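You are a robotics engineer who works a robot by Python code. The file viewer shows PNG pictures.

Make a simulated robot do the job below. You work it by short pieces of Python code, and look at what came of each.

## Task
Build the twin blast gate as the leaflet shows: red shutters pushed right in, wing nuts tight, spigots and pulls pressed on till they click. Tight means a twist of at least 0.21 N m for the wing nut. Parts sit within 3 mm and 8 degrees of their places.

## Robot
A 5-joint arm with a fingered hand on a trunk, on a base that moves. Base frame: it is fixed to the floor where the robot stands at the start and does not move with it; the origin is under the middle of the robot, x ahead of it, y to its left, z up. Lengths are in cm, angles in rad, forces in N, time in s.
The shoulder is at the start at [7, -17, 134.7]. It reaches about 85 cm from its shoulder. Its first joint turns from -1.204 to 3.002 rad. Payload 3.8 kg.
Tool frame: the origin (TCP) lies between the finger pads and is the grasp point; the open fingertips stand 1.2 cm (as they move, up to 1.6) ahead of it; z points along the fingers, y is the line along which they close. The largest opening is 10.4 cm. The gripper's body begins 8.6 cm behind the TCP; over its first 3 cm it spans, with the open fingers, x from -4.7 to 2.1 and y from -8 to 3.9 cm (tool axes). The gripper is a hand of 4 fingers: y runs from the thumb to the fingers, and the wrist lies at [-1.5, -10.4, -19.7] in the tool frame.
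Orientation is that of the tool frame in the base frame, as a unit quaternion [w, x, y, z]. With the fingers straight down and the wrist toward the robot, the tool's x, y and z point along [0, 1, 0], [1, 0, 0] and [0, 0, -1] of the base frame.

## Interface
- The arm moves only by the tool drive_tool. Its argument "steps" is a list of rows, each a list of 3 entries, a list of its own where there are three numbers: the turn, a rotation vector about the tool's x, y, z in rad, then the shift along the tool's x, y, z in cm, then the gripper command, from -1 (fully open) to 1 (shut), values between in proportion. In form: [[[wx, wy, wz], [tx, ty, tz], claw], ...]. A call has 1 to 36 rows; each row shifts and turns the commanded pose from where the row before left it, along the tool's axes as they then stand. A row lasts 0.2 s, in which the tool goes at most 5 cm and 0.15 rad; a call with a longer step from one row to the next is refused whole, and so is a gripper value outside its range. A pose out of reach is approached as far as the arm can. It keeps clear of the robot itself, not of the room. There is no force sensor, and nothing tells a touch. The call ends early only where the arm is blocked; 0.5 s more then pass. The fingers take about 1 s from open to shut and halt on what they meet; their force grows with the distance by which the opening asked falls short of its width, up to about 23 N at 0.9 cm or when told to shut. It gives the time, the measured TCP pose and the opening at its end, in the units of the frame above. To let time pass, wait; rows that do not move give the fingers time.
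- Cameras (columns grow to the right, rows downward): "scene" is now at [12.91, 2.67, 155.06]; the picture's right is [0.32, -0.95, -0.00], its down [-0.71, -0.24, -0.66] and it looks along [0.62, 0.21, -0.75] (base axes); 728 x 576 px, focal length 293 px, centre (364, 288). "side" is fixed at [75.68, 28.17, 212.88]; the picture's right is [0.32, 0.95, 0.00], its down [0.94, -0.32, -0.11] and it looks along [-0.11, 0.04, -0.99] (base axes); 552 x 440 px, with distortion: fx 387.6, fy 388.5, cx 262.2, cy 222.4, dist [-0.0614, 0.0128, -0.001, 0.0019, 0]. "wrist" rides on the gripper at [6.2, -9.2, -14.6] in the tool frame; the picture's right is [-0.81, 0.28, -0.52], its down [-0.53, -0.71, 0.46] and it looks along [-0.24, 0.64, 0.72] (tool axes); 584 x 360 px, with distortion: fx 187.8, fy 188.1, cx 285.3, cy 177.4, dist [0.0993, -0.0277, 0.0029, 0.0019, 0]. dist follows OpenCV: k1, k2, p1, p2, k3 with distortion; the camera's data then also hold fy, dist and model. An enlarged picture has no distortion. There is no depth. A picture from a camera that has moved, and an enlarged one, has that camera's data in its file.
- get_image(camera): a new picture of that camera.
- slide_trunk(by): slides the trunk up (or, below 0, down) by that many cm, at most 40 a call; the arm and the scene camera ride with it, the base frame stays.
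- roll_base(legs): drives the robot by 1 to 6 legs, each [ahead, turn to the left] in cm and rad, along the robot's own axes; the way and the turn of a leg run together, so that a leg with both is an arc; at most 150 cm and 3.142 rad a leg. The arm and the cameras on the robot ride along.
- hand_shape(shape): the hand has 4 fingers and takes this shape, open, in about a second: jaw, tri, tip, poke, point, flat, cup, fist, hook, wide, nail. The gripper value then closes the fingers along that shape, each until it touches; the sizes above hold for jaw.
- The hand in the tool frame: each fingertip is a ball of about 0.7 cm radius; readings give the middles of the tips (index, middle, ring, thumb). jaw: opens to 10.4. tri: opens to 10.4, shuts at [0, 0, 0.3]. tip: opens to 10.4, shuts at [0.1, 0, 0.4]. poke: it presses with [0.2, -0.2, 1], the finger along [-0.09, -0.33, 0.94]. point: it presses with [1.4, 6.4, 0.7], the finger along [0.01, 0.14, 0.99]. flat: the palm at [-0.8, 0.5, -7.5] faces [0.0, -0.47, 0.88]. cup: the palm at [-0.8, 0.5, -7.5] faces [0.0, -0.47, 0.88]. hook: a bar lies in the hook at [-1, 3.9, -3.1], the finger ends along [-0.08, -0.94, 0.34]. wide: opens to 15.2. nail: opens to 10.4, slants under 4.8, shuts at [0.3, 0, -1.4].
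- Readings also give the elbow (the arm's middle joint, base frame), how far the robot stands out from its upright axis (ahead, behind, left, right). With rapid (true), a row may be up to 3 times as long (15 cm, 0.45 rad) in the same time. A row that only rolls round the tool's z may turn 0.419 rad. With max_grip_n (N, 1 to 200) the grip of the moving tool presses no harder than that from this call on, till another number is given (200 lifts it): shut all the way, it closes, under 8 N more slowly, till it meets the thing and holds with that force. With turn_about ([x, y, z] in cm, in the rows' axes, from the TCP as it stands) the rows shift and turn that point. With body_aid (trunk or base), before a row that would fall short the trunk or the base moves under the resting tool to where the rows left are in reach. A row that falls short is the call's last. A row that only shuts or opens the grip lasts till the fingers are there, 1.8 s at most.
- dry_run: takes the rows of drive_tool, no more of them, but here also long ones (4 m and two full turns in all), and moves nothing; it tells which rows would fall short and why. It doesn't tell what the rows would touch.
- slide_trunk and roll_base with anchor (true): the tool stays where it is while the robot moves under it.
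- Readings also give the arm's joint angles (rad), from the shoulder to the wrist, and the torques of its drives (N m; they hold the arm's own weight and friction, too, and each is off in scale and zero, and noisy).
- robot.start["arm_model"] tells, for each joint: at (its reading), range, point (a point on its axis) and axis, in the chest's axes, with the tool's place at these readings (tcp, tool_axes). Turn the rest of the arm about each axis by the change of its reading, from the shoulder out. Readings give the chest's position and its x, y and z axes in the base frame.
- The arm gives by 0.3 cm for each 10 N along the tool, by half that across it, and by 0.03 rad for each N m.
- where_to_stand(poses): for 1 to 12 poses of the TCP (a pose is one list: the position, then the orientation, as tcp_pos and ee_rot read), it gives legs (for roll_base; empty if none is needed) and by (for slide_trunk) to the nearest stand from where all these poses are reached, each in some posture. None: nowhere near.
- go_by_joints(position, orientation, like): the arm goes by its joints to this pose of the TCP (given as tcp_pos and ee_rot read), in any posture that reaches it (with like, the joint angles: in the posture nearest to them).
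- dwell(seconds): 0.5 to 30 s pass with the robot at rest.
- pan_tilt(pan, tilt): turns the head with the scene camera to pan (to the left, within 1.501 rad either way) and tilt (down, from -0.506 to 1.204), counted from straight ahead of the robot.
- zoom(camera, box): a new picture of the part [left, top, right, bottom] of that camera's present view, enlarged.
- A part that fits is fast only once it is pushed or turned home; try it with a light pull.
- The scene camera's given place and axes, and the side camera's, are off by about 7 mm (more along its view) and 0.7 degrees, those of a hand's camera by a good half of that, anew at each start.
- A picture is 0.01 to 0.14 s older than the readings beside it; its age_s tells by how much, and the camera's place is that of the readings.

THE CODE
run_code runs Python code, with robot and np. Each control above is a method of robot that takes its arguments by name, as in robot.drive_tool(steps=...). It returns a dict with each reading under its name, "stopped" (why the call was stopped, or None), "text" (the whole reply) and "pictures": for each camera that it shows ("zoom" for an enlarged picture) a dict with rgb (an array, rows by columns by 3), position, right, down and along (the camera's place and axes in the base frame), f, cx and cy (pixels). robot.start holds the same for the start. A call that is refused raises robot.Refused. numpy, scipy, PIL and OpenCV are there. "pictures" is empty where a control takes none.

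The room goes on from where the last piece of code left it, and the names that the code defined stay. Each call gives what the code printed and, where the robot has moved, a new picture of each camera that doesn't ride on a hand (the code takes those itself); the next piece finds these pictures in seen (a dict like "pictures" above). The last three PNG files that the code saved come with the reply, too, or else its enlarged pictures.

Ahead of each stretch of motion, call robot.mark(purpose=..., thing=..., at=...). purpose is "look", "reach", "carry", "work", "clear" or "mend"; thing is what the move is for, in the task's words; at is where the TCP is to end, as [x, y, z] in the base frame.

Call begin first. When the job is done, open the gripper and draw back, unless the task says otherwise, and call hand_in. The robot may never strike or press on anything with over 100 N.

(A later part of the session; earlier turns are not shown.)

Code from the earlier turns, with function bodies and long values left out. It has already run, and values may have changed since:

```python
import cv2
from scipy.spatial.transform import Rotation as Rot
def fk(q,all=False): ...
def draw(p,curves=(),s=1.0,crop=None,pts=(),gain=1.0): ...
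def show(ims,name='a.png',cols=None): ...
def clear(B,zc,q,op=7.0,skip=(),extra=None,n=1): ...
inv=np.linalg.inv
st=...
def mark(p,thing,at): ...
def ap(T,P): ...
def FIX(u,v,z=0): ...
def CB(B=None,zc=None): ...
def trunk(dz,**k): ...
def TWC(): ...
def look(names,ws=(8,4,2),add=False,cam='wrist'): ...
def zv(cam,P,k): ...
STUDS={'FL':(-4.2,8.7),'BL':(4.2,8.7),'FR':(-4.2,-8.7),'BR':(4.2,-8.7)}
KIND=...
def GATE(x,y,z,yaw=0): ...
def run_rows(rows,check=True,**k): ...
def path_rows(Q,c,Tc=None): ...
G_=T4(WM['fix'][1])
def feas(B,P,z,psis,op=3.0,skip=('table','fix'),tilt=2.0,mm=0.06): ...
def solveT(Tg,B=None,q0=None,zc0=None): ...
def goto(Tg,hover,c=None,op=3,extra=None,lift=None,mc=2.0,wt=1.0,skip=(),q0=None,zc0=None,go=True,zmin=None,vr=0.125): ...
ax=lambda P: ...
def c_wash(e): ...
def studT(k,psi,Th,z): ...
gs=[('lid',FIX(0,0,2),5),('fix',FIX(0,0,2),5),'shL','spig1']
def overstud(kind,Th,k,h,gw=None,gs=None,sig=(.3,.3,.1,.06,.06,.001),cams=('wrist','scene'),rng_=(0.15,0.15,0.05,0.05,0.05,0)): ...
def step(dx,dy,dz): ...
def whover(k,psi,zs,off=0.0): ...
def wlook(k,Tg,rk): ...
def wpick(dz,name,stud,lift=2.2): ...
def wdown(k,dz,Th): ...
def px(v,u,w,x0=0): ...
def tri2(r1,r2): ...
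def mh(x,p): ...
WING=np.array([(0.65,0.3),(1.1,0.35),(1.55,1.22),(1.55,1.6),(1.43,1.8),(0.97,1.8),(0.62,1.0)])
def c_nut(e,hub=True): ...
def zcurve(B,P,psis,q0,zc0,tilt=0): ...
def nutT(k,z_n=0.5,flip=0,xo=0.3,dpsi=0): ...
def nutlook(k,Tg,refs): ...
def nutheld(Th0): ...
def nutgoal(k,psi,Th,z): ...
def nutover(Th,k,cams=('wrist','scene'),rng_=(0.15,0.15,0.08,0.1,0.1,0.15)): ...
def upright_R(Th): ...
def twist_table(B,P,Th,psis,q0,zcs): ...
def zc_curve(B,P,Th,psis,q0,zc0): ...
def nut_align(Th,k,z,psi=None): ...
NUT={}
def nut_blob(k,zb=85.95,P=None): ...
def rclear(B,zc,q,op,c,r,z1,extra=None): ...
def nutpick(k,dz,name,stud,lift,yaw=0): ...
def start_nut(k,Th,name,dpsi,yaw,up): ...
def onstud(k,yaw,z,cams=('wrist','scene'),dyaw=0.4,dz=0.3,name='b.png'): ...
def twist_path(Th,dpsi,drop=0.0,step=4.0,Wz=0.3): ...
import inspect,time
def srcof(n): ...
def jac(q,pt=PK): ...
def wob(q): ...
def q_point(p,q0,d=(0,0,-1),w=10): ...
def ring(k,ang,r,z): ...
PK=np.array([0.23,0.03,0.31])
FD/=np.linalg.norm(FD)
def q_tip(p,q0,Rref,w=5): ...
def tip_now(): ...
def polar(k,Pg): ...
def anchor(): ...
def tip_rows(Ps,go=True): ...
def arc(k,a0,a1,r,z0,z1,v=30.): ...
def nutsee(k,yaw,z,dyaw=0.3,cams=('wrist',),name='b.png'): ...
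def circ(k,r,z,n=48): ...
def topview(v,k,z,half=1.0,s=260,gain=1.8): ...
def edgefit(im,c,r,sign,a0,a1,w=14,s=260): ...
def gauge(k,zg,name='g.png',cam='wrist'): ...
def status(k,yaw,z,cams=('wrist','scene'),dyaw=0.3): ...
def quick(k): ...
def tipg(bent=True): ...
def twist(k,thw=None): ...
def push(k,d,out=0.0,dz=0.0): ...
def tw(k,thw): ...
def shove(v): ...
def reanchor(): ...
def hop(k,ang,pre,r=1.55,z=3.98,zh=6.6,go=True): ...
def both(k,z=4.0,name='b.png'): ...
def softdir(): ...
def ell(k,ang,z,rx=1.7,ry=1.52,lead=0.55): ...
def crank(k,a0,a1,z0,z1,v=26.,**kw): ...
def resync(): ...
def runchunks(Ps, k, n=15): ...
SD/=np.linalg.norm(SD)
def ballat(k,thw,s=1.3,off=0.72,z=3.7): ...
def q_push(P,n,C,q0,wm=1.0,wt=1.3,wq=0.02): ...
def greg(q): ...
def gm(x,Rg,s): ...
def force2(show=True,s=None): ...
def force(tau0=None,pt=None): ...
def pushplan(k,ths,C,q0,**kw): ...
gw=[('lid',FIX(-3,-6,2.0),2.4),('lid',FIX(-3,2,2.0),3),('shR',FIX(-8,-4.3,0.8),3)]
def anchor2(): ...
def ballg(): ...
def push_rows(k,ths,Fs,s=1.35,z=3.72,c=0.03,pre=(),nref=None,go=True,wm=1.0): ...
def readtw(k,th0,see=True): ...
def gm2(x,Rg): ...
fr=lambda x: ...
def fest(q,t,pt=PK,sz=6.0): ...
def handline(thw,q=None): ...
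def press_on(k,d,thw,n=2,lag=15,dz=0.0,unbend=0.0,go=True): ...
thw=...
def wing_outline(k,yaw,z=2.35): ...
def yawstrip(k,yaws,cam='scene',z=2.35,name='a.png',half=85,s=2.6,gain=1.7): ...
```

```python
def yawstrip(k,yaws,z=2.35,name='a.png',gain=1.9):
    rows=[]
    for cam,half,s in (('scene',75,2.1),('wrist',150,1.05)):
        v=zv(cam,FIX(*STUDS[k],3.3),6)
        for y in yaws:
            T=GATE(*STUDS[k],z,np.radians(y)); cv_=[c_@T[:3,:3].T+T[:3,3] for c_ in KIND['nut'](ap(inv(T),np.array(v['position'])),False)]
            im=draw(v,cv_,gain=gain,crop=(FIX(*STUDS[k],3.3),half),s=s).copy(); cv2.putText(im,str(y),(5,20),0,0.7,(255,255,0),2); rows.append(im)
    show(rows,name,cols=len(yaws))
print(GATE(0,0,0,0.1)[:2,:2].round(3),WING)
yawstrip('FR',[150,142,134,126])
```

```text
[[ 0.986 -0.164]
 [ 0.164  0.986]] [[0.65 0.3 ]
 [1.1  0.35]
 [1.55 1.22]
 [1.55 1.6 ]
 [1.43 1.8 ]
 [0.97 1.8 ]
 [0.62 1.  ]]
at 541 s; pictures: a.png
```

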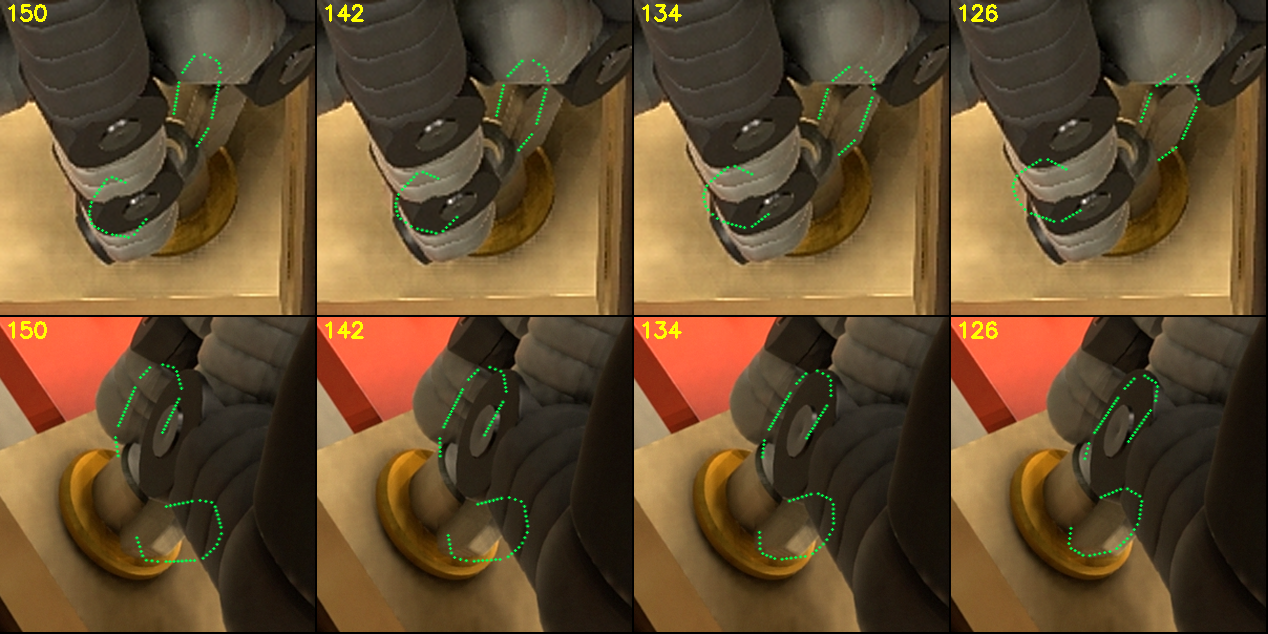

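```python
thw=128
for i in range(2):
    press_on('FR',0.42,thw-12,lag=-8); tq,thw=readtw('FR',thw)
    if tq>0.26 or tq<0.06: break
look(gs,cam='scene'); yawstrip('FR',[round(thw+d) for d in (12,4,-4,-12)])
```

```text
hand line 121 -> 121
t541.7 tcp[55.38 32.42 94.78] psi131.44 tilt[ 1.73 16.79] w0.0 B[17.21 19.04] h50.73 zc123.92 q[-0.761  1.988  2.105  0.538  1.005] tau[15.07 11.7  -8.1  -3.37 -0.63]
cam wrist [ 0.004 -0.021 -0.019  0.003  0.     0.003] 272 / 338 med 0.29
seen tcp [55.399 32.333 94.887] psi 131.22 tilt [ 2.01 17.  ]
   push: gate [16.3 16.7  4.2] tool [-23.    4.3  -4. ] resid [ 0.8  0.6  0.5 -2.3  4.3] sd [1.  1.6 1.2]
   ball (162.1, 1.12, 3.7) wing 122 lever 0.86 Fn 22.7 Fu 5.5 TWIST 0.203 bend [ 0.03 -0.24 -0.07]
   hand line 121 -> 117
t542.5 tcp[55.44 32.59 94.77] psi127.94 tilt[ 2.88 17.53] w0.0 B[17.03 18.98] h50.74 zc123.86 q[-0.754  1.953  2.107  0.518  1.04 ] tau[15.52 11.83 -9.69 -4.13 -0.8 ]
cam wrist [-0.044  0.044  0.007  0.002 -0.001  0.002] 254 / 323 med 0.22
seen tcp [55.493 32.523 94.913] psi 127.88 tilt [ 2.91 17.74]
   push: gate [19.3 19.3  2.7] tool [-26.7   5.8  -2.5] resid [ 0.6  0.3  0.3 -1.9  3.7] sd [1.1 1.6 1.2]
   ball (144.3, 1.16, 3.78) wing 106 lever 0.91 Fn 23.8 Fu 13.3 TWIST 0.236 bend [-0.08 -0.14 -0.09]
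cam scene [-0.05  -0.034 -0.019 -0.001  0.001 -0.   ] 496 / 565 med 0.16
at 543 s; pictures: scene, side, a.png
```

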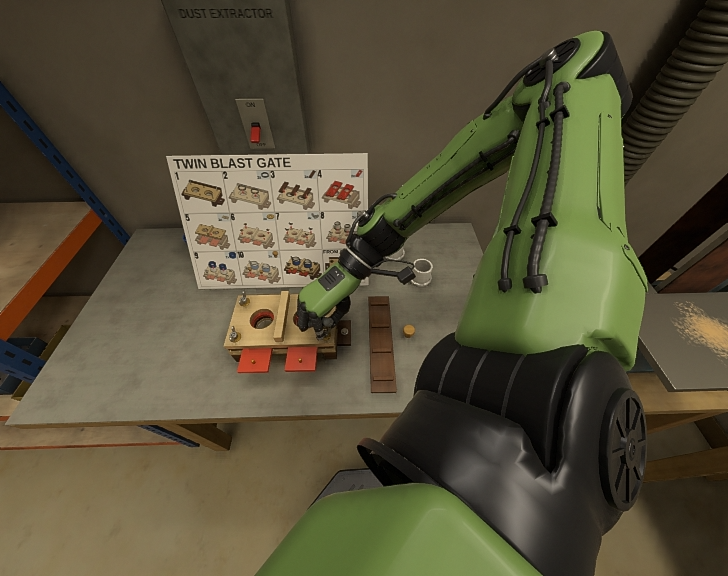

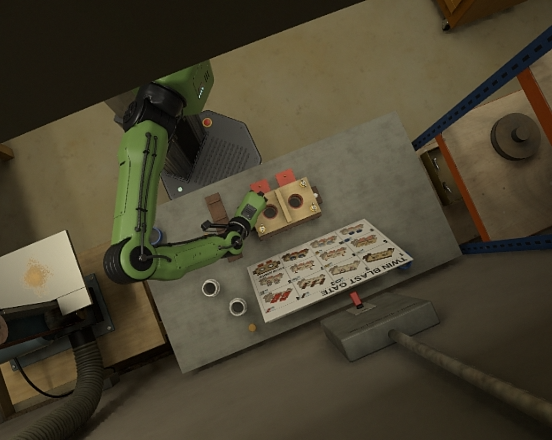

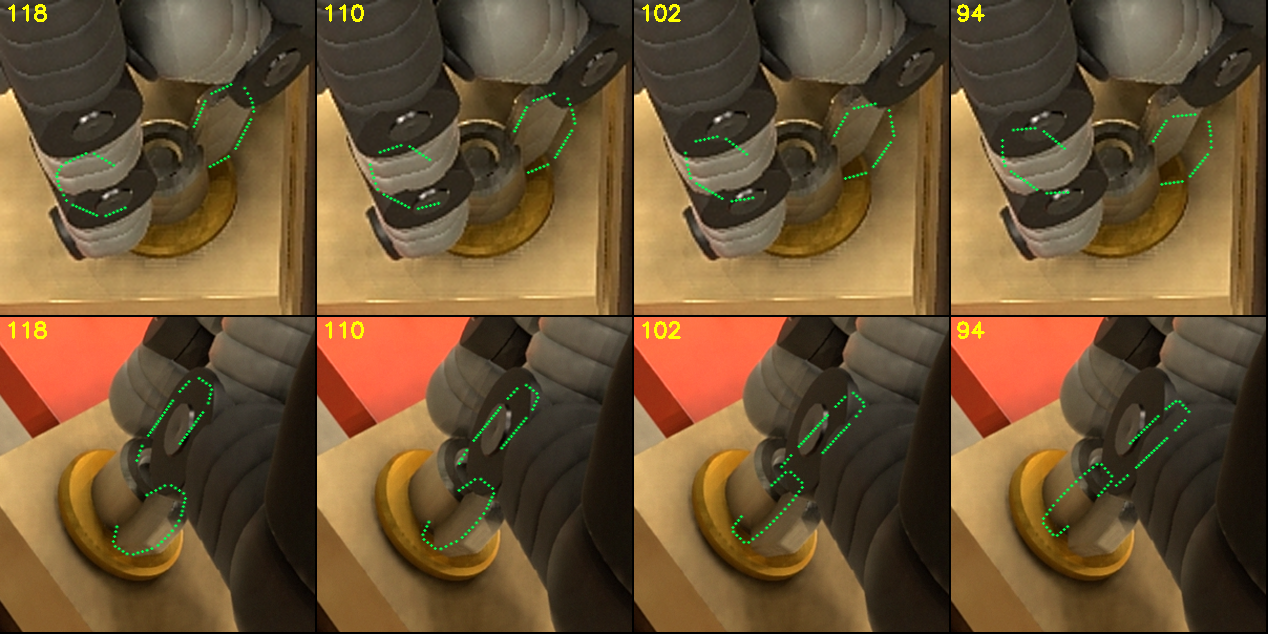

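```python
def ballview(k,yaw,name='b.png',r=0.7):
    ims=[]; Pb=ap(st.Tv,st.tips[0]); T=GATE(*STUDS[k],2.35,np.radians(yaw))
    for cam,half,s in (('scene',80,3.6),('wrist',170,1.7)):
        v=zv(cam,FIX(*STUDS[k],3.5),6); e_=np.array(v['position']); w=Pb-e_; w/=np.linalg.norm(w); u=np.cross(w,[0,0,1]); u/=np.linalg.norm(u); R=np.c_[u,np.cross(w,u),w]
        cv_=[c_@T[:3,:3].T+T[:3,3] for c_ in KIND['nut'](ap(inv(T),e_),True)]+[circ(Pb,r,50,R)]
        ims.append(draw(v,cv_,gain=2.0,crop=(FIX(*STUDS[k],3.5),half),s=s,pts=[Pb]))
    show(ims,name)
ballview('FR',120)
P=FIX(*STUDS['FR'],3.6); show(draw(zv('side',P,6),[],gain=1.6,crop=(P,110),s=2.6,pts=[P]),'a.png')
```

```text
at 543 s; pictures: b.png, a.png
```

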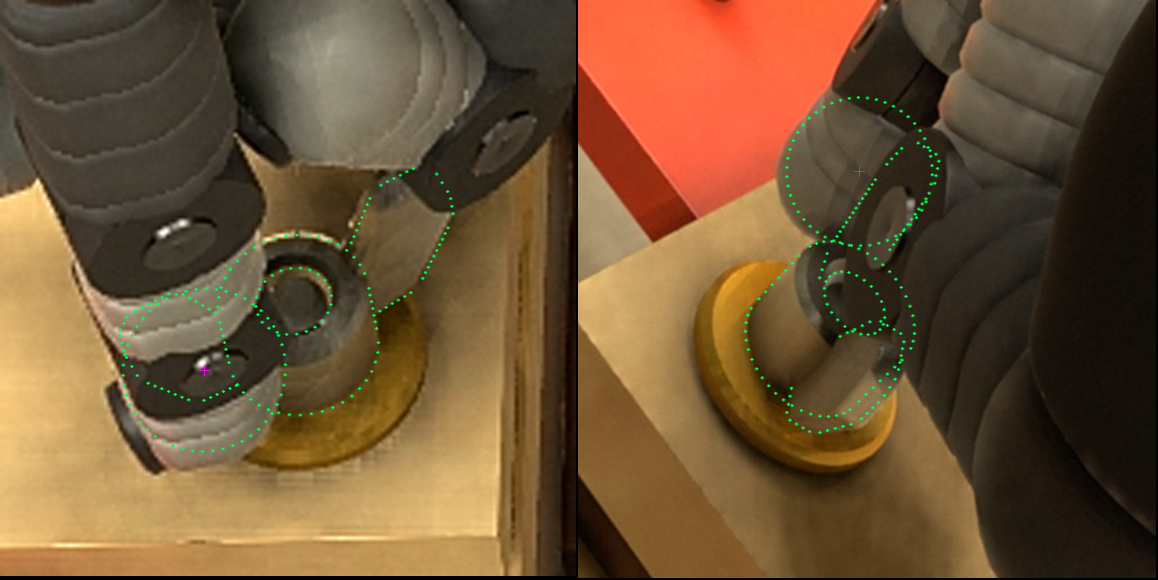

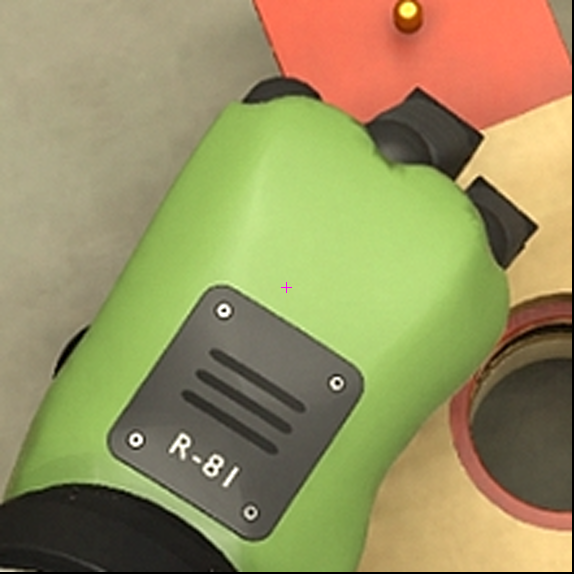

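```python
press_on('FR',0.25,118,lag=0); tq,_=readtw('FR',118); look(gs,cam='scene'); yawstrip('FR',[122,116,110,104])
```

```text
hand line 117 -> 117
t543.4 tcp[55.51 32.61 94.71] psi127.51 tilt[ 2.59 17.53] w0.0 B[17.01 18.94] h50.73 zc123.86 q[-0.75   1.95   2.11   0.51   1.044] tau[ 15.79  11.82 -10.99  -4.54  -0.86]
cam wrist [-0.004 -0.004 -0.015  0.001  0.     0.003] 252 / 319 med 0.2
seen tcp [55.51  32.59  94.931] psi 127.38 tilt [ 2.79 17.82]
   push: gate [21.6 18.3  2.8] tool [-28.    4.   -3.2] resid [ 0.7  0.   0.3 -2.   4. ] sd [1.1 1.6 1.2]
   ball (141.1, 1.18, 3.79) wing 103 lever 0.94 Fn 25.3 Fu 12.8 TWIST 0.256 bend [-0.08 -0.14 -0.09]
cam scene [-0.061 -0.03  -0.022 -0.     0.001 -0.   ] 494 / 564 med 0.16
at 543 s; pictures: scene, side, a.png
```

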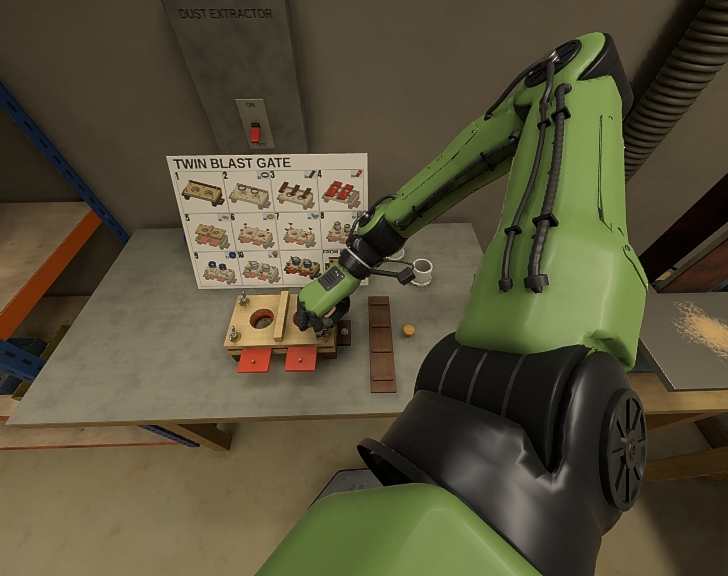

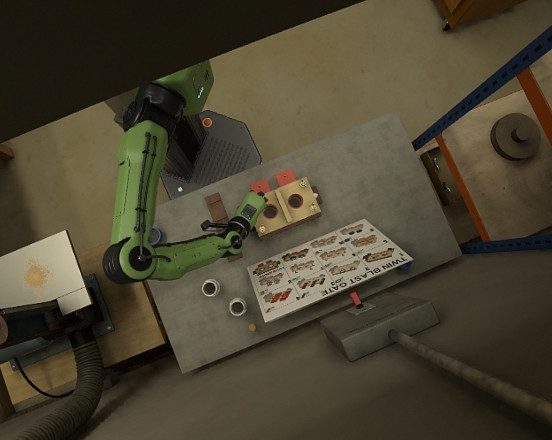

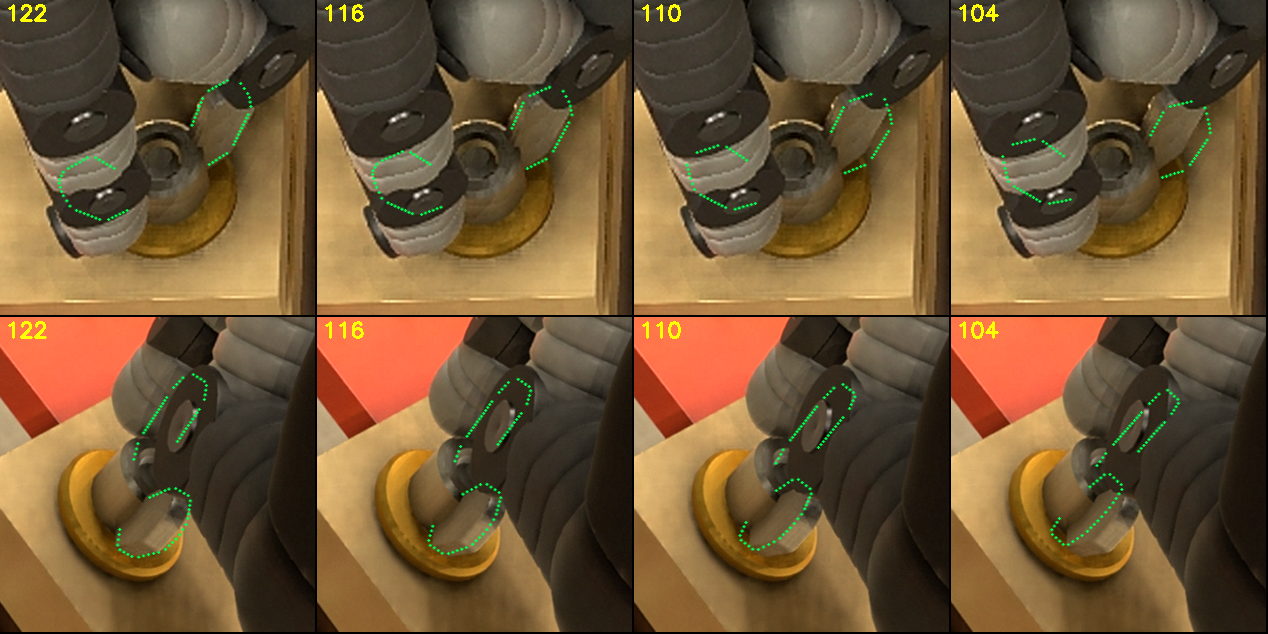

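```python
NUT['FR']=(2.33,121.0)
def lineplan(k,ths,lines,C,q0,s=1.12):
    q=np.array(q0,float); out=[]
    for th,ln in zip(ths,lines):
        q,ep,m,tl=q_push(ballat(k,th,s=s)[0],ballat(k,ln)[1],C,q,wm=3.0); T=C@fk(q); S=G_[:3,:3].T@T[:3,:3]@SD; out.append(q)
        print(k,th,q.round(2),f'line {np.degrees(np.arctan2(S[1],S[0])):.0f} m {np.degrees(np.arcsin(ballat(k,th)[1]@T[:3,:3]@SD)):.0f} tilt {tl:.0f} dir',(G_[:3,:3].T@T[:3,:3]@FD).round(2),clear(np.r_[C[:2,3],np.arctan2(C[1,0],C[0,0])],C[2,3],q,0,('legR','legL','fix','stud0','stud1','stud2','stud3','nut'+k),n=2))
    return out
Cc=inv(st.Ca)
lineplan('BR',[162,135,110,85,58],[138,122,103,86,70],Cc,st.q);
for h in (72,78):
    for zc in (124,128):
        C=CB(np.r_[st.B[:2],np.radians(h)],zc); print(h,zc)
        lineplan('BL',[174,125,72],[150,115,82],C,st.q); lineplan('FL',[184,140,97],[160,130,102],C,st.q)
```

```text
BR 162 [-0.83  2.23  1.82  0.81  0.82] line 137 m 24 tilt 14 dir [ 0.25 -0.02 -0.97] [(2.8, 'rail'), (3.1, 'nutFR')]
BR 135 [-0.76  2.04  1.88  0.68  0.97] line 121 m 14 tilt 10 dir [ 0.17 -0.02 -0.99] [(2.9, 'rail'), (3.7, 'nutFR')]
BR 110 [-0.7   1.83  1.9   0.59  1.2 ] line 103 m 7 tilt 1 dir [-0.01  0.   -1.  ] [(2.8, 'rail'), (4.7, 'nutFR')]
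BR 85 [-0.66  1.68  1.89  0.54  1.43] line 89 m -4 tilt 13 dir [-0.21  0.05 -0.98] [(2.6, 'rail'), (4.9, 'handle')]
BR 58 [-0.63  1.54  1.87  0.53  1.64] line 76 m -18 tilt 26 dir [-0.41  0.16 -0.9 ] [(2.4, 'rail'), (4.9, 'handle')]
72 124
BL 174 [-0.85  2.19  1.63  0.87  0.89] line 149 m 24 tilt 18 dir [ 0.3   0.03 -0.95] [(2.7, 'rail'), (2.8, 'nutFL')]
BL 125 [-0.67  1.79  1.74  0.6   1.26] line 115 m 10 tilt 2 dir [ 0.03  0.   -1.  ] [(2.9, 'rail'), (4.1, 'nutFL')]
BL 72 [-0.6   1.6   1.73  0.49  1.77] line 88 m -16 tilt 24 dir [-0.4  -0.01 -0.92] [(2.5, 'rail'), (4.5, 'leaf')]
FL 184 [-0.81  2.29  1.91  0.67  0.8 ] line 159 m 24 tilt 20 dir [ 0.32  0.12 -0.94] [(2.1, 'shL'), (3.7, 'pinL')]
FL 140 [-0.7   1.91  1.99  0.46  1.1 ] line 129 m 11 tilt 8 dir [ 0.13  0.04 -0.99] [(2.3, 'shL'), (4.6, 'pinL')]
FL 97 [-0.65  1.7   1.99  0.35  1.49] line 105 m -8 tilt 12 dir [-0.19 -0.05 -0.98] [(2.6, 'shL'), (2.8, 'nutBL')]
72 128
BL 174 [-0.94  2.26  1.68  0.68  0.86] line 150 m 22 tilt 25 dir [ 0.42 -0.   -0.91] [(2.3, 'nutFL'), (2.8, 'rail')]
BL 125 [-0.72  1.76  1.88  0.29  1.04] line 113 m 12 tilt 15 dir [ 0.26  0.04 -0.96] [(2.9, 'rail'), (3.8, 'nutFL')]
BL 72 [-0.67  1.63  1.89  0.11  1.57] line 84 m -12 tilt 8 dir [-0.13 -0.05 -0.99] [(2.5, 'rail'), (5.7, 'nutFL')]
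FL 184 [-0.91  2.42  1.98  0.41  0.78] line 160 m 21 tilt 30 dir [ 0.49  0.1  -0.87] [(1.9, 'shL'), (3.7, 'pinL')]
FL 140 [-0.88  2.45  2.09  0.08  1.33] line 129 m 10 tilt 34 dir [ 0.5  -0.25 -0.83] [(2.5, 'shL'), (4.6, 'pinL')]
FL 97 [-0.87  2.37  2.14 -0.13  1.79] line 100 m -3 tilt 29 dir [ 0.22 -0.43 -0.87] [(2.9, 'shL'), (4.8, 'nutBL')]
78 124
BL 174 [-0.86  1.98  1.46  1.14  0.92] line 150 m 24 tilt 5 dir [ 0.09  0.01 -1.  ] [(2.7, 'rail'), (3.0, 'leaf')]
BL 125 [-0.67  1.64  1.5   0.97  1.37] line 117 m 8 tilt 14 dir [-0.24 -0.02 -0.97] [(0.7, 'leaf'), (2.8, 'rail')]
BL 72 [-0.5   1.3   1.41  0.97  1.8 ] line 91 m -19 tilt 43 dir [-0.66  0.13 -0.74] [(-2.8, 'leaf'), (2.2, 'rail')]
FL 184 [-0.85  2.07  1.71  1.01  0.87] line 160 m 24 tilt 4 dir [ 0.06  0.02 -1.  ] [(2.2, 'shL'), (3.8, 'pinL')]
FL 140 [-0.73  1.75  1.75  0.87  1.23] line 132 m 8 tilt 10 dir [-0.18 -0.04 -0.98] [(2.2, 'shL'), (3.0, 'nutBL')]
FL 97 [-0.63  1.44  1.71  0.84  1.56] line 108 m -11 tilt 31 dir [-0.52  0.   -0.85] [(0.1, 'nutBL'), (2.2, 'handle')]
78 128
BL 174 [-0.93  2.    1.52  0.96  0.84] line 149 m 24 tilt 12 dir [ 0.2   0.02 -0.98] [(2.7, 'rail'), (3.2, 'nutFL')]
BL 125 [-0.73  1.63  1.58  0.78  1.24] line 116 m 9 tilt 5 dir [-0.09 -0.01 -1.  ] [(2.8, 'rail'), (3.6, 'leaf')]
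BL 72 [-0.63  1.41  1.53  0.72  1.75] line 89 m -17 tilt 32 dir [-0.53  0.02 -0.85] [(1.5, 'leaf'), (2.5, 'rail')]
FL 184 [-0.93  2.1   1.76  0.82  0.78] line 159 m 24 tilt 11 dir [ 0.18  0.05 -0.98] [(2.1, 'shL'), (3.8, 'pinL')]
FL 140 [-0.79  1.75  1.82  0.65  1.09] line 130 m 10 tilt 1 dir [-0.02 -0.   -1.  ] [(2.2, 'shL'), (4.2, 'nutBL')]
FL 97 [-0.71  1.49  1.79  0.61  1.44] line 106 m -9 tilt 21 dir [-0.36 -0.02 -0.93] [(1.5, 'nutBL'), (2.6, 'shL')]
at 543 s; pictures: none, as the robot has not moved
```

```python
C=CB(np.r_[17.38,19.62,st.h],126.3); lineplan('BR',[162,135,110,85,58],[138,122,103,86,70],C,st.q)
for h in (73,75): C2=CB(np.r_[17.38,19.62,np.radians(h)],126.3); lineplan('BL',[174,125,72],[150,115,82],C2,st.q); lineplan('FL',[184,140,97],[160,130,102],C2,st.q)
mark('reach','back right wing nut',ballat('BR',162.5,s=1.12,off=1.1)[0])
print(polar('FR',ap(inv(G_),st.Pc)))
nn=ballat('FR',118)[1]; tip_rows([st.Pc-nn*0.8,st.Pc-nn*1.6,st.Pc-nn*2.0]); print(polar('FR',ballg())); force()
trunk(126.3-124.05)
```

```text
BR 162 [-0.88  2.26  1.86  0.69  0.78] line 137 m 24 tilt 19 dir [ 0.32 -0.03 -0.95] [(2.8, 'nutFR'), (2.8, 'rail')]
BR 135 [-0.8   2.06  1.93  0.54  0.9 ] line 121 m 14 tilt 15 dir [ 0.26 -0.04 -0.96] [(2.9, 'rail'), (3.4, 'nutFR')]
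BR 110 [-0.74  1.82  1.96  0.44  1.1 ] line 102 m 8 tilt 6 dir [ 0.1  -0.01 -1.  ] [(2.8, 'rail'), (4.5, 'nutFR')]
BR 85 [-0.7   1.68  1.95  0.38  1.33] line 87 m -2 tilt 6 dir [-0.1   0.02 -0.99] [(2.6, 'rail'), (4.8, 'handle')]
BR 58 [-0.68  1.59  1.93  0.35  1.58] line 74 m -16 tilt 19 dir [-0.31  0.08 -0.95] [(2.4, 'rail'), (4.8, 'handle')]
BL 174 [-0.89  2.15  1.63  0.84  0.85] line 149 m 24 tilt 17 dir [ 0.29  0.02 -0.96] [(2.7, 'rail'), (2.8, 'nutFL')]
BL 125 [-0.71  1.74  1.74  0.59  1.21] line 115 m 10 tilt 2 dir [ 0.03  0.   -1.  ] [(2.9, 'rail'), (4.2, 'nutFL')]
BL 72 [-0.64  1.55  1.72  0.48  1.73] line 88 m -16 tilt 24 dir [-0.4  -0.01 -0.91] [(2.5, 'rail'), (4.5, 'leaf')]
FL 184 [-0.86  2.25  1.91  0.64  0.77] line 159 m 24 tilt 19 dir [ 0.31  0.1  -0.95] [(2.1, 'shL'), (3.7, 'pinL')]
FL 140 [-0.75  1.87  1.99  0.43  1.04] line 129 m 11 tilt 8 dir [ 0.13  0.04 -0.99] [(2.3, 'shL'), (4.6, 'pinL')]
FL 97 [-0.7   1.65  1.98  0.34  1.43] line 104 m -7 tilt 11 dir [-0.19 -0.04 -0.98] [(2.6, 'shL'), (2.9, 'nutBL')]
BL 174 [-0.89  2.07  1.57  0.93  0.86] line 149 m 24 tilt 13 dir [ 0.22  0.02 -0.98] [(2.7, 'rail'), (3.1, 'nutFL')]
BL 125 [-0.71  1.69  1.65  0.73  1.25] line 116 m 9 tilt 4 dir [-0.07 -0.01 -1.  ] [(2.8, 'rail'), (4.1, 'leaf')]
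BL 72 [-0.62  1.46  1.61  0.65  1.75] line 89 m -17 tilt 31 dir [-0.51  0.02 -0.86] [(2.0, 'leaf'), (2.5, 'rail')]
FL 184 [-0.88  2.17  1.83  0.77  0.79] line 159 m 24 tilt 13 dir [ 0.21  0.07 -0.97] [(2.1, 'shL'), (3.8, 'pinL')]
FL 140 [-0.76  1.82  1.9   0.59  1.1 ] line 130 m 10 tilt 1 dir [ 0.01  0.   -1.  ] [(2.2, 'shL'), (4.4, 'nutBL')]
FL 97 [-0.69  1.56  1.87  0.53  1.46] line 106 m -9 tilt 19 dir [-0.32 -0.03 -0.95] [(1.8, 'nutBL'), (2.6, 'shL')]
(60.5, 1.67, 3.75)
t544.6 tcp[55.32 32.48 94.78] psi129.29 tilt[ 4.62 18.63] w0.0 B[17.3  19.57] h50.79 zc123.84 q[-0.763  1.955  2.087  0.579  1.037] tau[ 6.08  9.49 -0.62  0.15  0.03]
(144.8, 1.84, 3.78)
   push: gate [ 2.  -3.  -0.7] tool [ 0.2 -3.7 -0.5] resid [ 0.1 -0.9 -0.1 -0.   0.1] sd [1.  1.6 1.1]
t545.5 tcp[55.58 32.34 97.06] psi128.93 tilt[ 4.53 18.68] w0.0 B[17.34 19.61] h50.74 zc126.16 q[-0.766  1.953  2.082  0.581  1.033] tau[ 7.06 11.16  1.02  0.47  0.09]
at 546 s; pictures: scene, side
```

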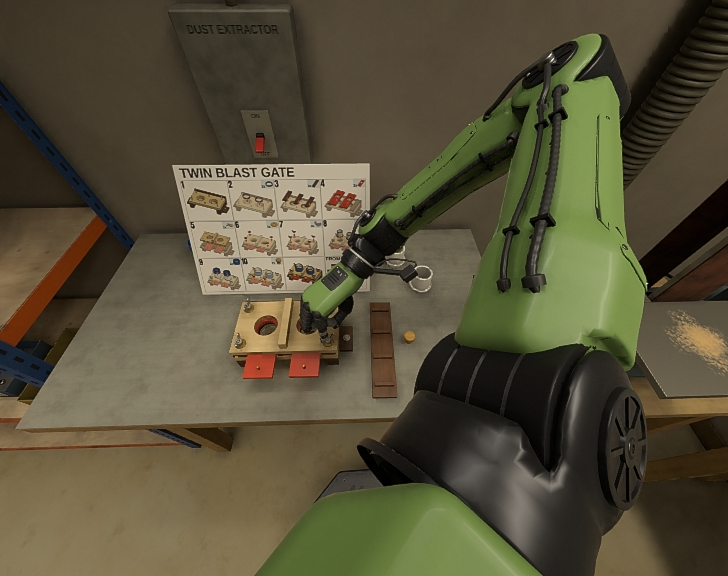

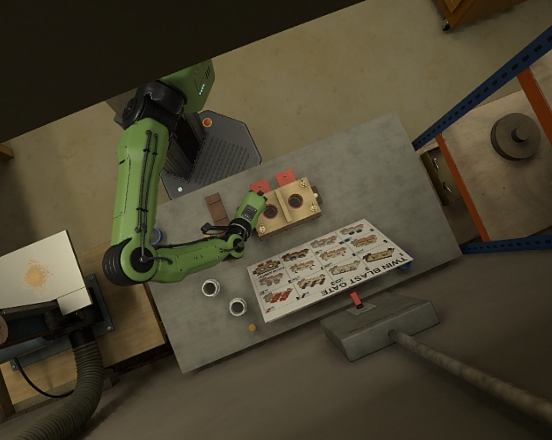

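```python
look(gw); look(gs,cam='scene'); print(onstud('FR',121,2.35,dyaw=0.15,dz=0.05,name='c.png')); anchor2()
def hopB(k,th,line,s=1.15,off=1.15,z=3.78,zh=6.0,go=True):
    Cc=inv(st.Ca); offw=Cc[:3,:3]@st.off; Pe=ballat(k,th,s=s,off=off,z=z)[0]; qe=q_push(Pe+offw,ballat(k,line)[1],Cc,st.qc,wm=3.0)[0]; R0=fk(st.qc)[:3,:3]; R1=fk(qe)[:3,:3]
    A=ap(inv(G_),st.Pc); E=ap(inv(G_),Pe); L=np.linalg.norm(E[:2]-A[:2]); ang=Rot.from_matrix(R0.T@R1).magnitude(); n=max(int(np.ceil(L/2.4)),int(np.ceil(ang/0.085)),1)+1; s_=np.arange(1,n+1)/n; s_=s_*s_*(3-2*s_)*0.6+0.4*s_
    Ps=[np.r_[A[:2]+(E[:2]-A[:2])*t,A[2]+(zh-0.3-A[2])*t+0.4*np.sin(np.pi*t)*(L>3)] for t in s_]+[np.r_[E[:2],zz] for zz in (4.85,4.15,z)]; ts=list(s_)+[1,1,1]; Q=[st.qc]
    for P,t in zip(Ps,ts): Q.append(q_tip(ap(st.Ca,ap(G_,P))+st.off,Q[-1],R0@Rot.from_rotvec(t*Rot.from_matrix(R0.T@R1).as_rotvec()).as_matrix()))
    print('clear',min(clear(st.B,st.zc,q,0,('legR','legL','fix','stud0','stud1','stud2','stud3','nut'+k)) for q in Q[2:]),'rows',len(Q)-1,'turn/row',max(np.linalg.norm(r[0]) for r in path_rows(Q,-1)).round(3))
    if go: run_rows(path_rows(Q,-1)); st.qc=Q[-1]; st.Pc=Pe; st.Rref=fk(Q[-1])[:3,:3]
hopB('BR',162.5,138)
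gw=[('lid',FIX(0,-5,2.0),2.4),('lid',FIX(-3,-3,2.0),3)]
look(gw); print(polar('BR',tip_now()),polar('BR',ap(inv(G_),st.Pc)),st.tips[0]-PK); force(); look(gs,cam='scene'); ballview('BR',162)
```

```text
cam wrist [-0.015 -0.021 -0.105  0.002 -0.     0.003] 314 / 358 med 0.17
seen tcp [55.585 32.321 97.034] psi 128.9 tilt [ 4.69 18.82]
cam scene [-0.03  -0.032 -0.06  -0.     0.    -0.   ] 506 / 572 med 0.17
scores [165, 165, 165, 164, 164, 163]
[-0.    -0.    -0.001  0.     0.     0.   ] wrist:98/150 med0.50 scene:97/147 med0.47
FR nut z 2.376 gap 0.036 yaw 120.2
(np.float64(2.375535547322002), np.float64(120.1830220378518))
chain vs commanded [ 0.008  0.004  0.001 -0.002  0.008] off manifold 0.207
clear (0.5029906811798748, 'nutFR') rows 10 turn/row 0.077
t548.0 tcp[63.36 31.68 94.98] psi149.51 tilt[-3.1   4.29] w0.0 B[17.3  19.63] h50.75 zc126.16 q[-0.876  2.244  1.852  0.721  0.777] tau[ 8.74  8.44 -1.13  0.44  0.08]
cam wrist [ 0.034 -0.113  0.062 -0.    -0.001 -0.   ] 250 / 322 med 0.21
seen tcp [63.317 31.76  94.937] psi 149.53 tilt [-3.12  4.36]
(-159.3, 1.75, 3.72) (-152.5, 1.63, 3.78) [ 0.12  0.02 -0.04]
   push: gate [ 0.1 -0.7  0.5] tool [ 0.5 -0.5 -0.6] resid [-0.2  0.3 -0.1  0.2 -0.2] sd [0.8 1.4 1. ]
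cam scene [-0.027 -0.055 -0.024 -0.001  0.    -0.   ] 566 / 635 med 0.19
at 548 s; pictures: scene, side, c.png, b.png
```

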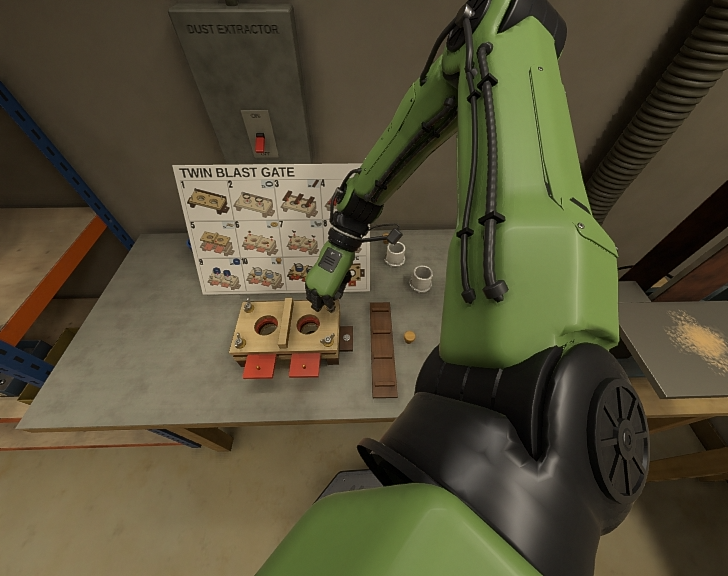

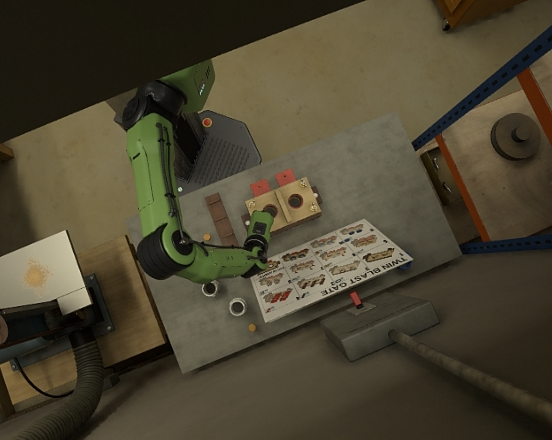

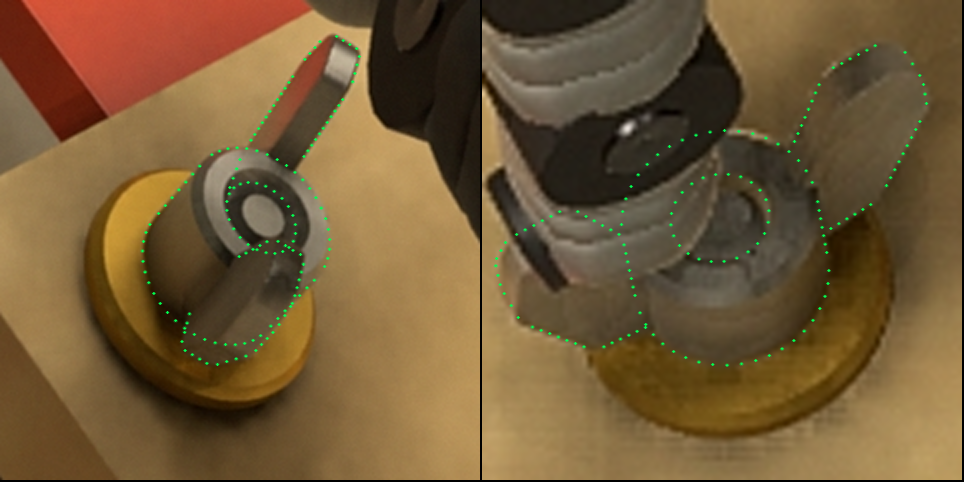

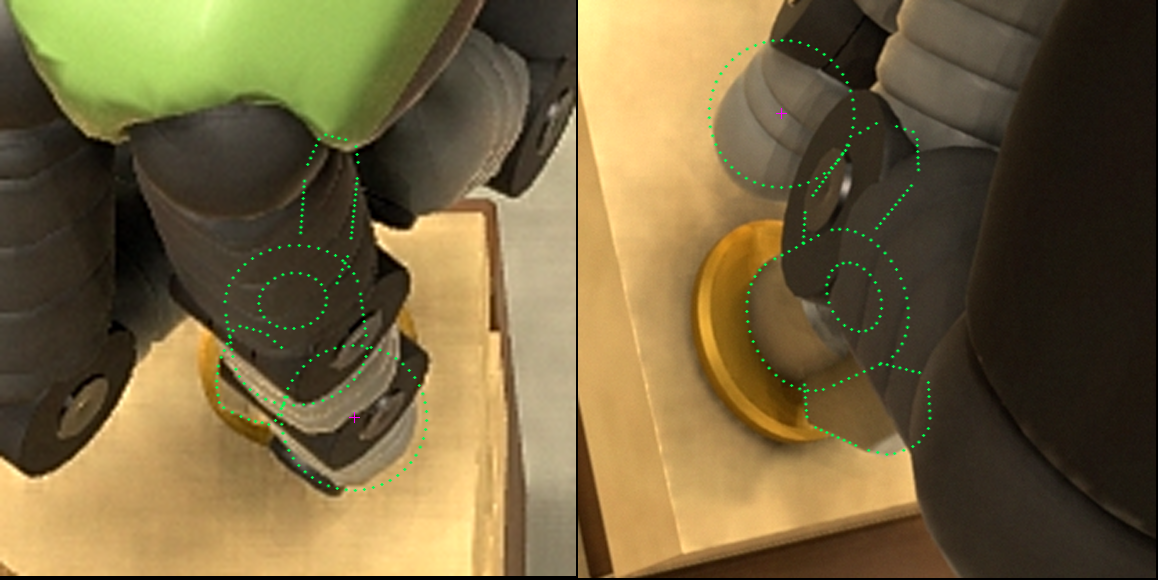

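```python
reanchor(); st.dread=ap(st.Tv,PK)-ap(st.T,PK)
ths=np.array([170,162,153,144,135,126,117,108,100]); Fs=np.r_[0,0.15*(182-ths[1:])]; lines=np.interp(ths,[58,85,110,135,170],[72,86,103,120,138])
Q=push_rows('BR',ths,Fs,s=1.1,c=0.06,nref=lines,z=3.75,wm=3.0,go=False); print(max(np.linalg.norm(r[0]) for r in path_rows(Q,-1)))
mark('work','back right wing nut',ballat('BR',58,s=1.1)[0])
push_rows('BR',ths,Fs,s=1.1,c=0.06,nref=lines,z=3.75,wm=3.0)
tq,thw=readtw('BR',100); look(gs,cam='scene'); yawstrip('BR',[round(thw+d) for d in (16,8,0,-8)])
```

```text
0.12288215120319257
t550.3 tcp[64.08 33.25 95.04] psi105.64 tilt[ 3.24 18.16] w0.0 B[17.12 19.29] h50.75 zc125.99 q[-0.716  1.772  1.962  0.405  1.185] tau[ 8.77 13.15 -4.64 -1.87 -0.36]
cam wrist [ 0.041 -0.084 -0.036 -0.    -0.001 -0.   ] 455 / 509 med 0.2
seen tcp [64.044 33.236 95.026] psi 105.58 tilt [ 3.24 18.26]
   push: gate [10.3  4.2 -0.7] tool [-11.    1.7   0.6] resid [-0.  -0.1 -0.  -0.8  1.5] sd [1.4 1.5 1.3]
   ball (155.3, 0.93, 3.8) wing 105 lever 0.59 Fn 11.0 Fu 1.5 TWIST 0.067 bend [ 0.07 -0.62 -0.15]
cam scene [-0.005 -0.076 -0.011 -0.001  0.    -0.   ] 578 / 655 med 0.16
at 550 s; pictures: scene, side, a.png
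```

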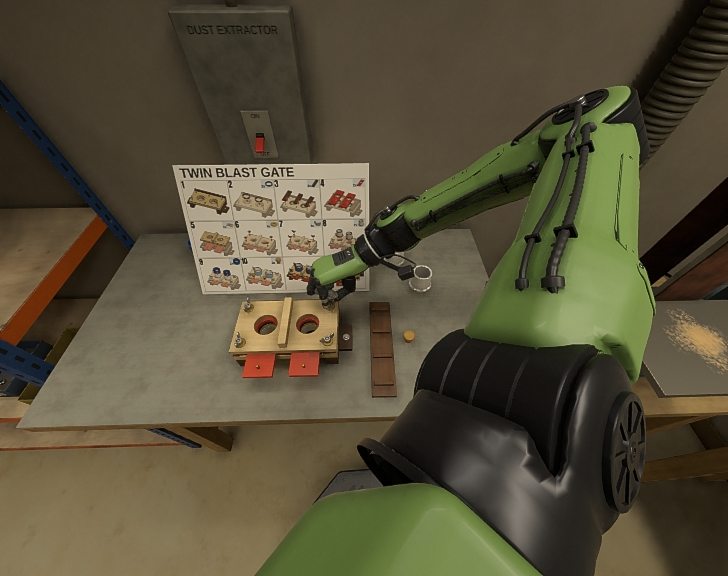

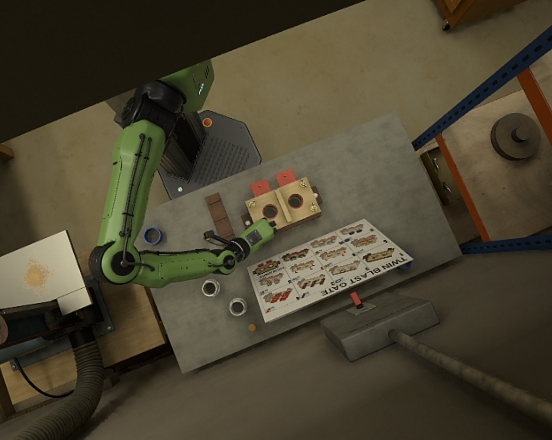

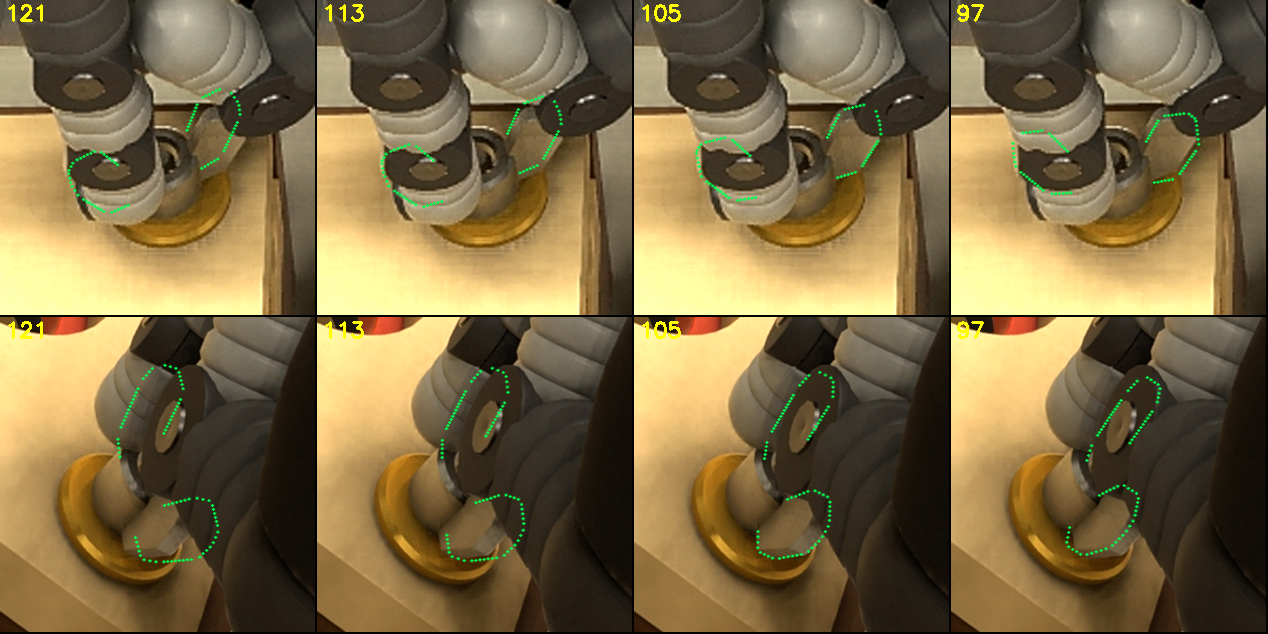

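```python
thw=103
press_on('BR',0.6,thw-10,n=3,lag=-4,dz=-0.22,unbend=0.15); tq,thw=readtw('BR',thw); look(gs,cam='scene'); yawstrip('BR',[96,88,80,72]); ballview('BR',84)
```

```text
hand line 96 -> 94
t551.4 tcp[64.22 33.41 94.84] psi104.56 tilt[ 1.97 18.05] w0.0 B[16.94 19.39] h50.73 zc126.15 q[-0.712  1.765  1.976  0.36   1.18 ] tau[ 9.61 13.57 -7.78 -3.12 -0.6 ]
cam wrist [-0.173 -0.02   0.024 -0.001 -0.     0.   ] 455 / 502 med 0.18
seen tcp [64.256 33.364 94.939] psi 104.5 tilt [ 1.98 17.91]
   push: gate [15.8  4.6 -1.9] tool [-16.5   0.9   1.7] resid [-0.1 -0.2 -0.  -0.9  1.8] sd [1.5 1.5 1.4]
   ball (130.9, 1.02, 3.74) wing 86 lever 0.72 Fn 15.5 Fu 5.7 TWIST 0.120 bend [ 0.05 -0.36 -0.1 ]
cam scene [-0.025 -0.048 -0.047 -0.001  0.    -0.   ] 592 / 665 med 0.15
at 551 s; pictures: scene, side, a.png, b.png
```

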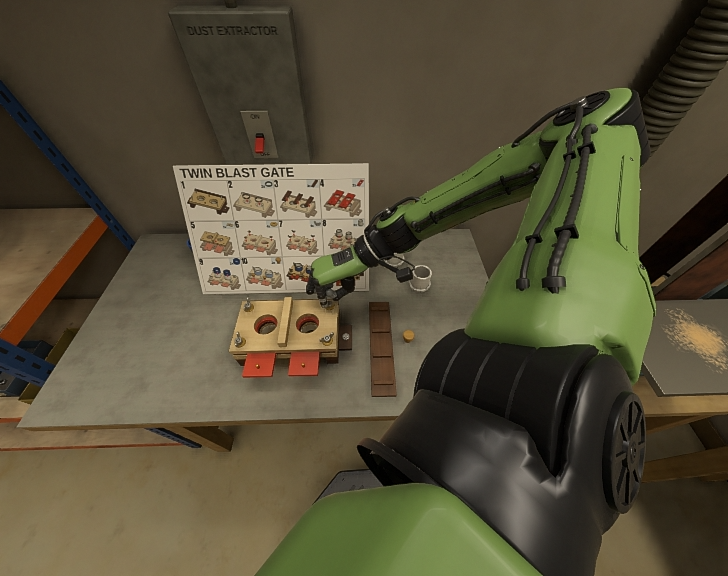

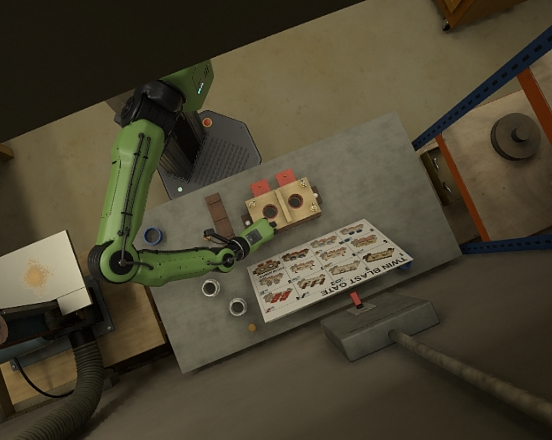

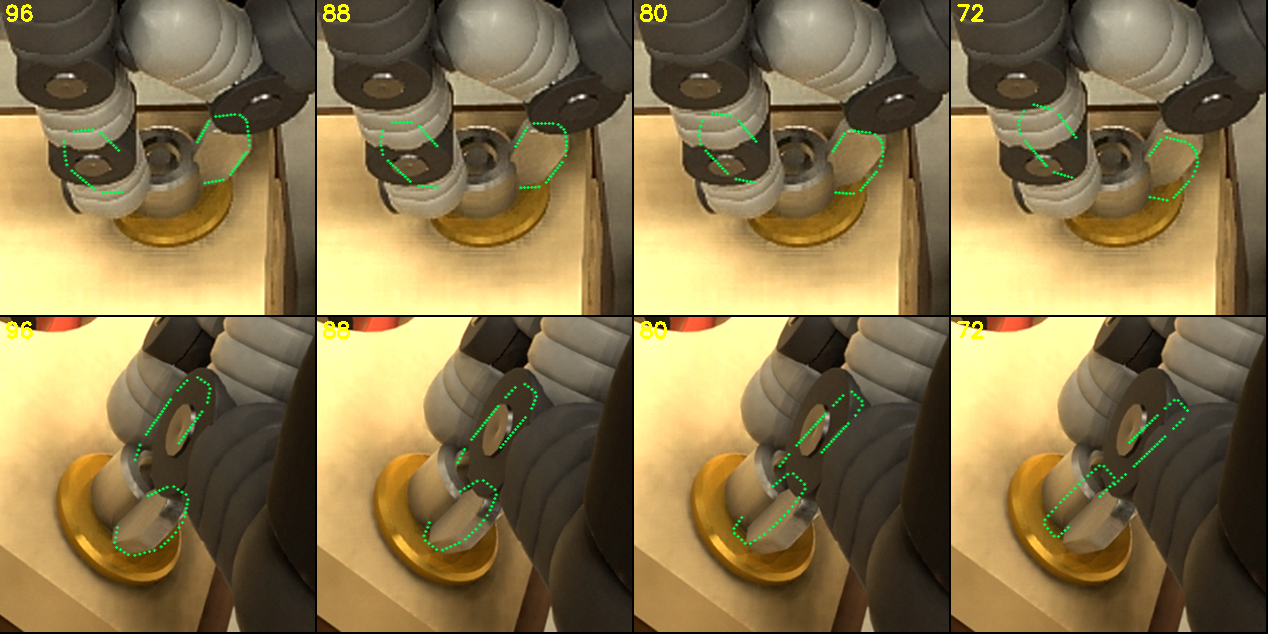

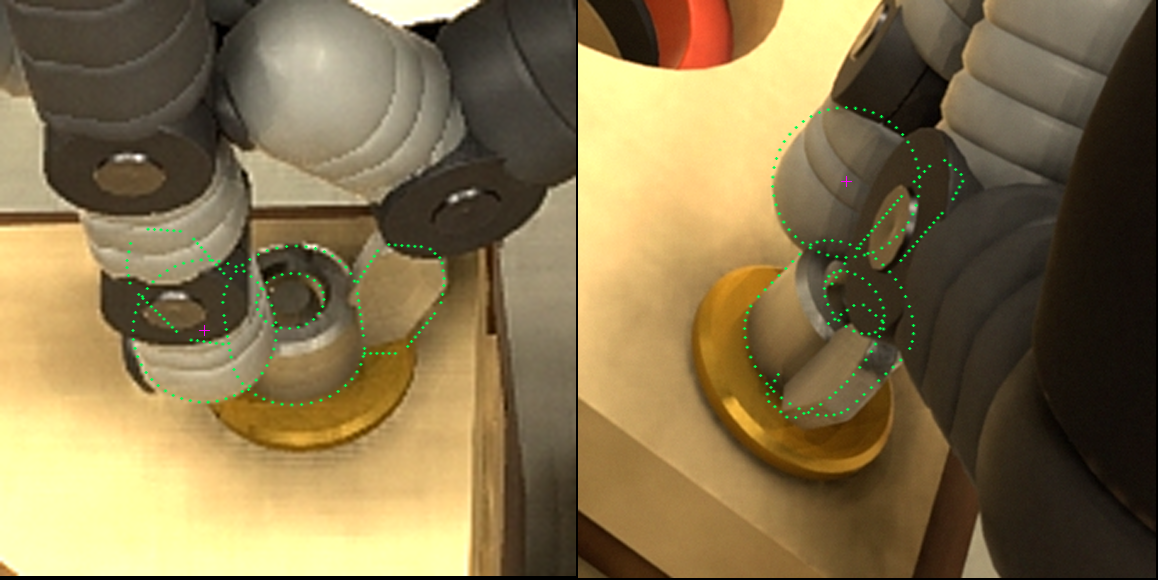

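```python
press_on('BR',0.85,76,n=4,lag=-8,dz=-0.1,unbend=0.1); tq,thw=readtw('BR',70); look(gs,cam='scene'); yawstrip('BR',[80,72,64,56]); ballview('BR',68)
```

```text
hand line 94 -> 84
t552.7 tcp[66.29 33.62 94.45] psi91.73 tilt[ 8.23 19.38] w0.0 B[17.46 19.44] h50.75 zc126.07 q[-0.684  1.682  1.948  0.318  1.326] tau[ 5.27 12.57  1.13  0.23  0.  ]
cam wrist [-0.004  0.012  0.078 -0.002  0.    -0.   ] 507 / 557 med 0.16
seen tcp [66.324 33.654 94.459] psi 91.64 tilt [ 8.29 19.33]
   push: gate [-0.   2.8 -2.2] tool [-0.3  1.9  3. ] resid [ 0.   0.5  0.2  0.3 -1.1] sd [1.6 1.5 1.5]
   ball (45.0, 1.99, 3.42) wing 24 lever 1.55 Fn -2.6 Fu 1.1 TWIST -0.038 bend [-0.01  0.09 -0.09]
cam scene [-0.044 -0.091  0.028 -0.001  0.    -0.   ] 602 / 672 med 0.17
at 553 s; pictures: scene, side, a.png, b.png
```

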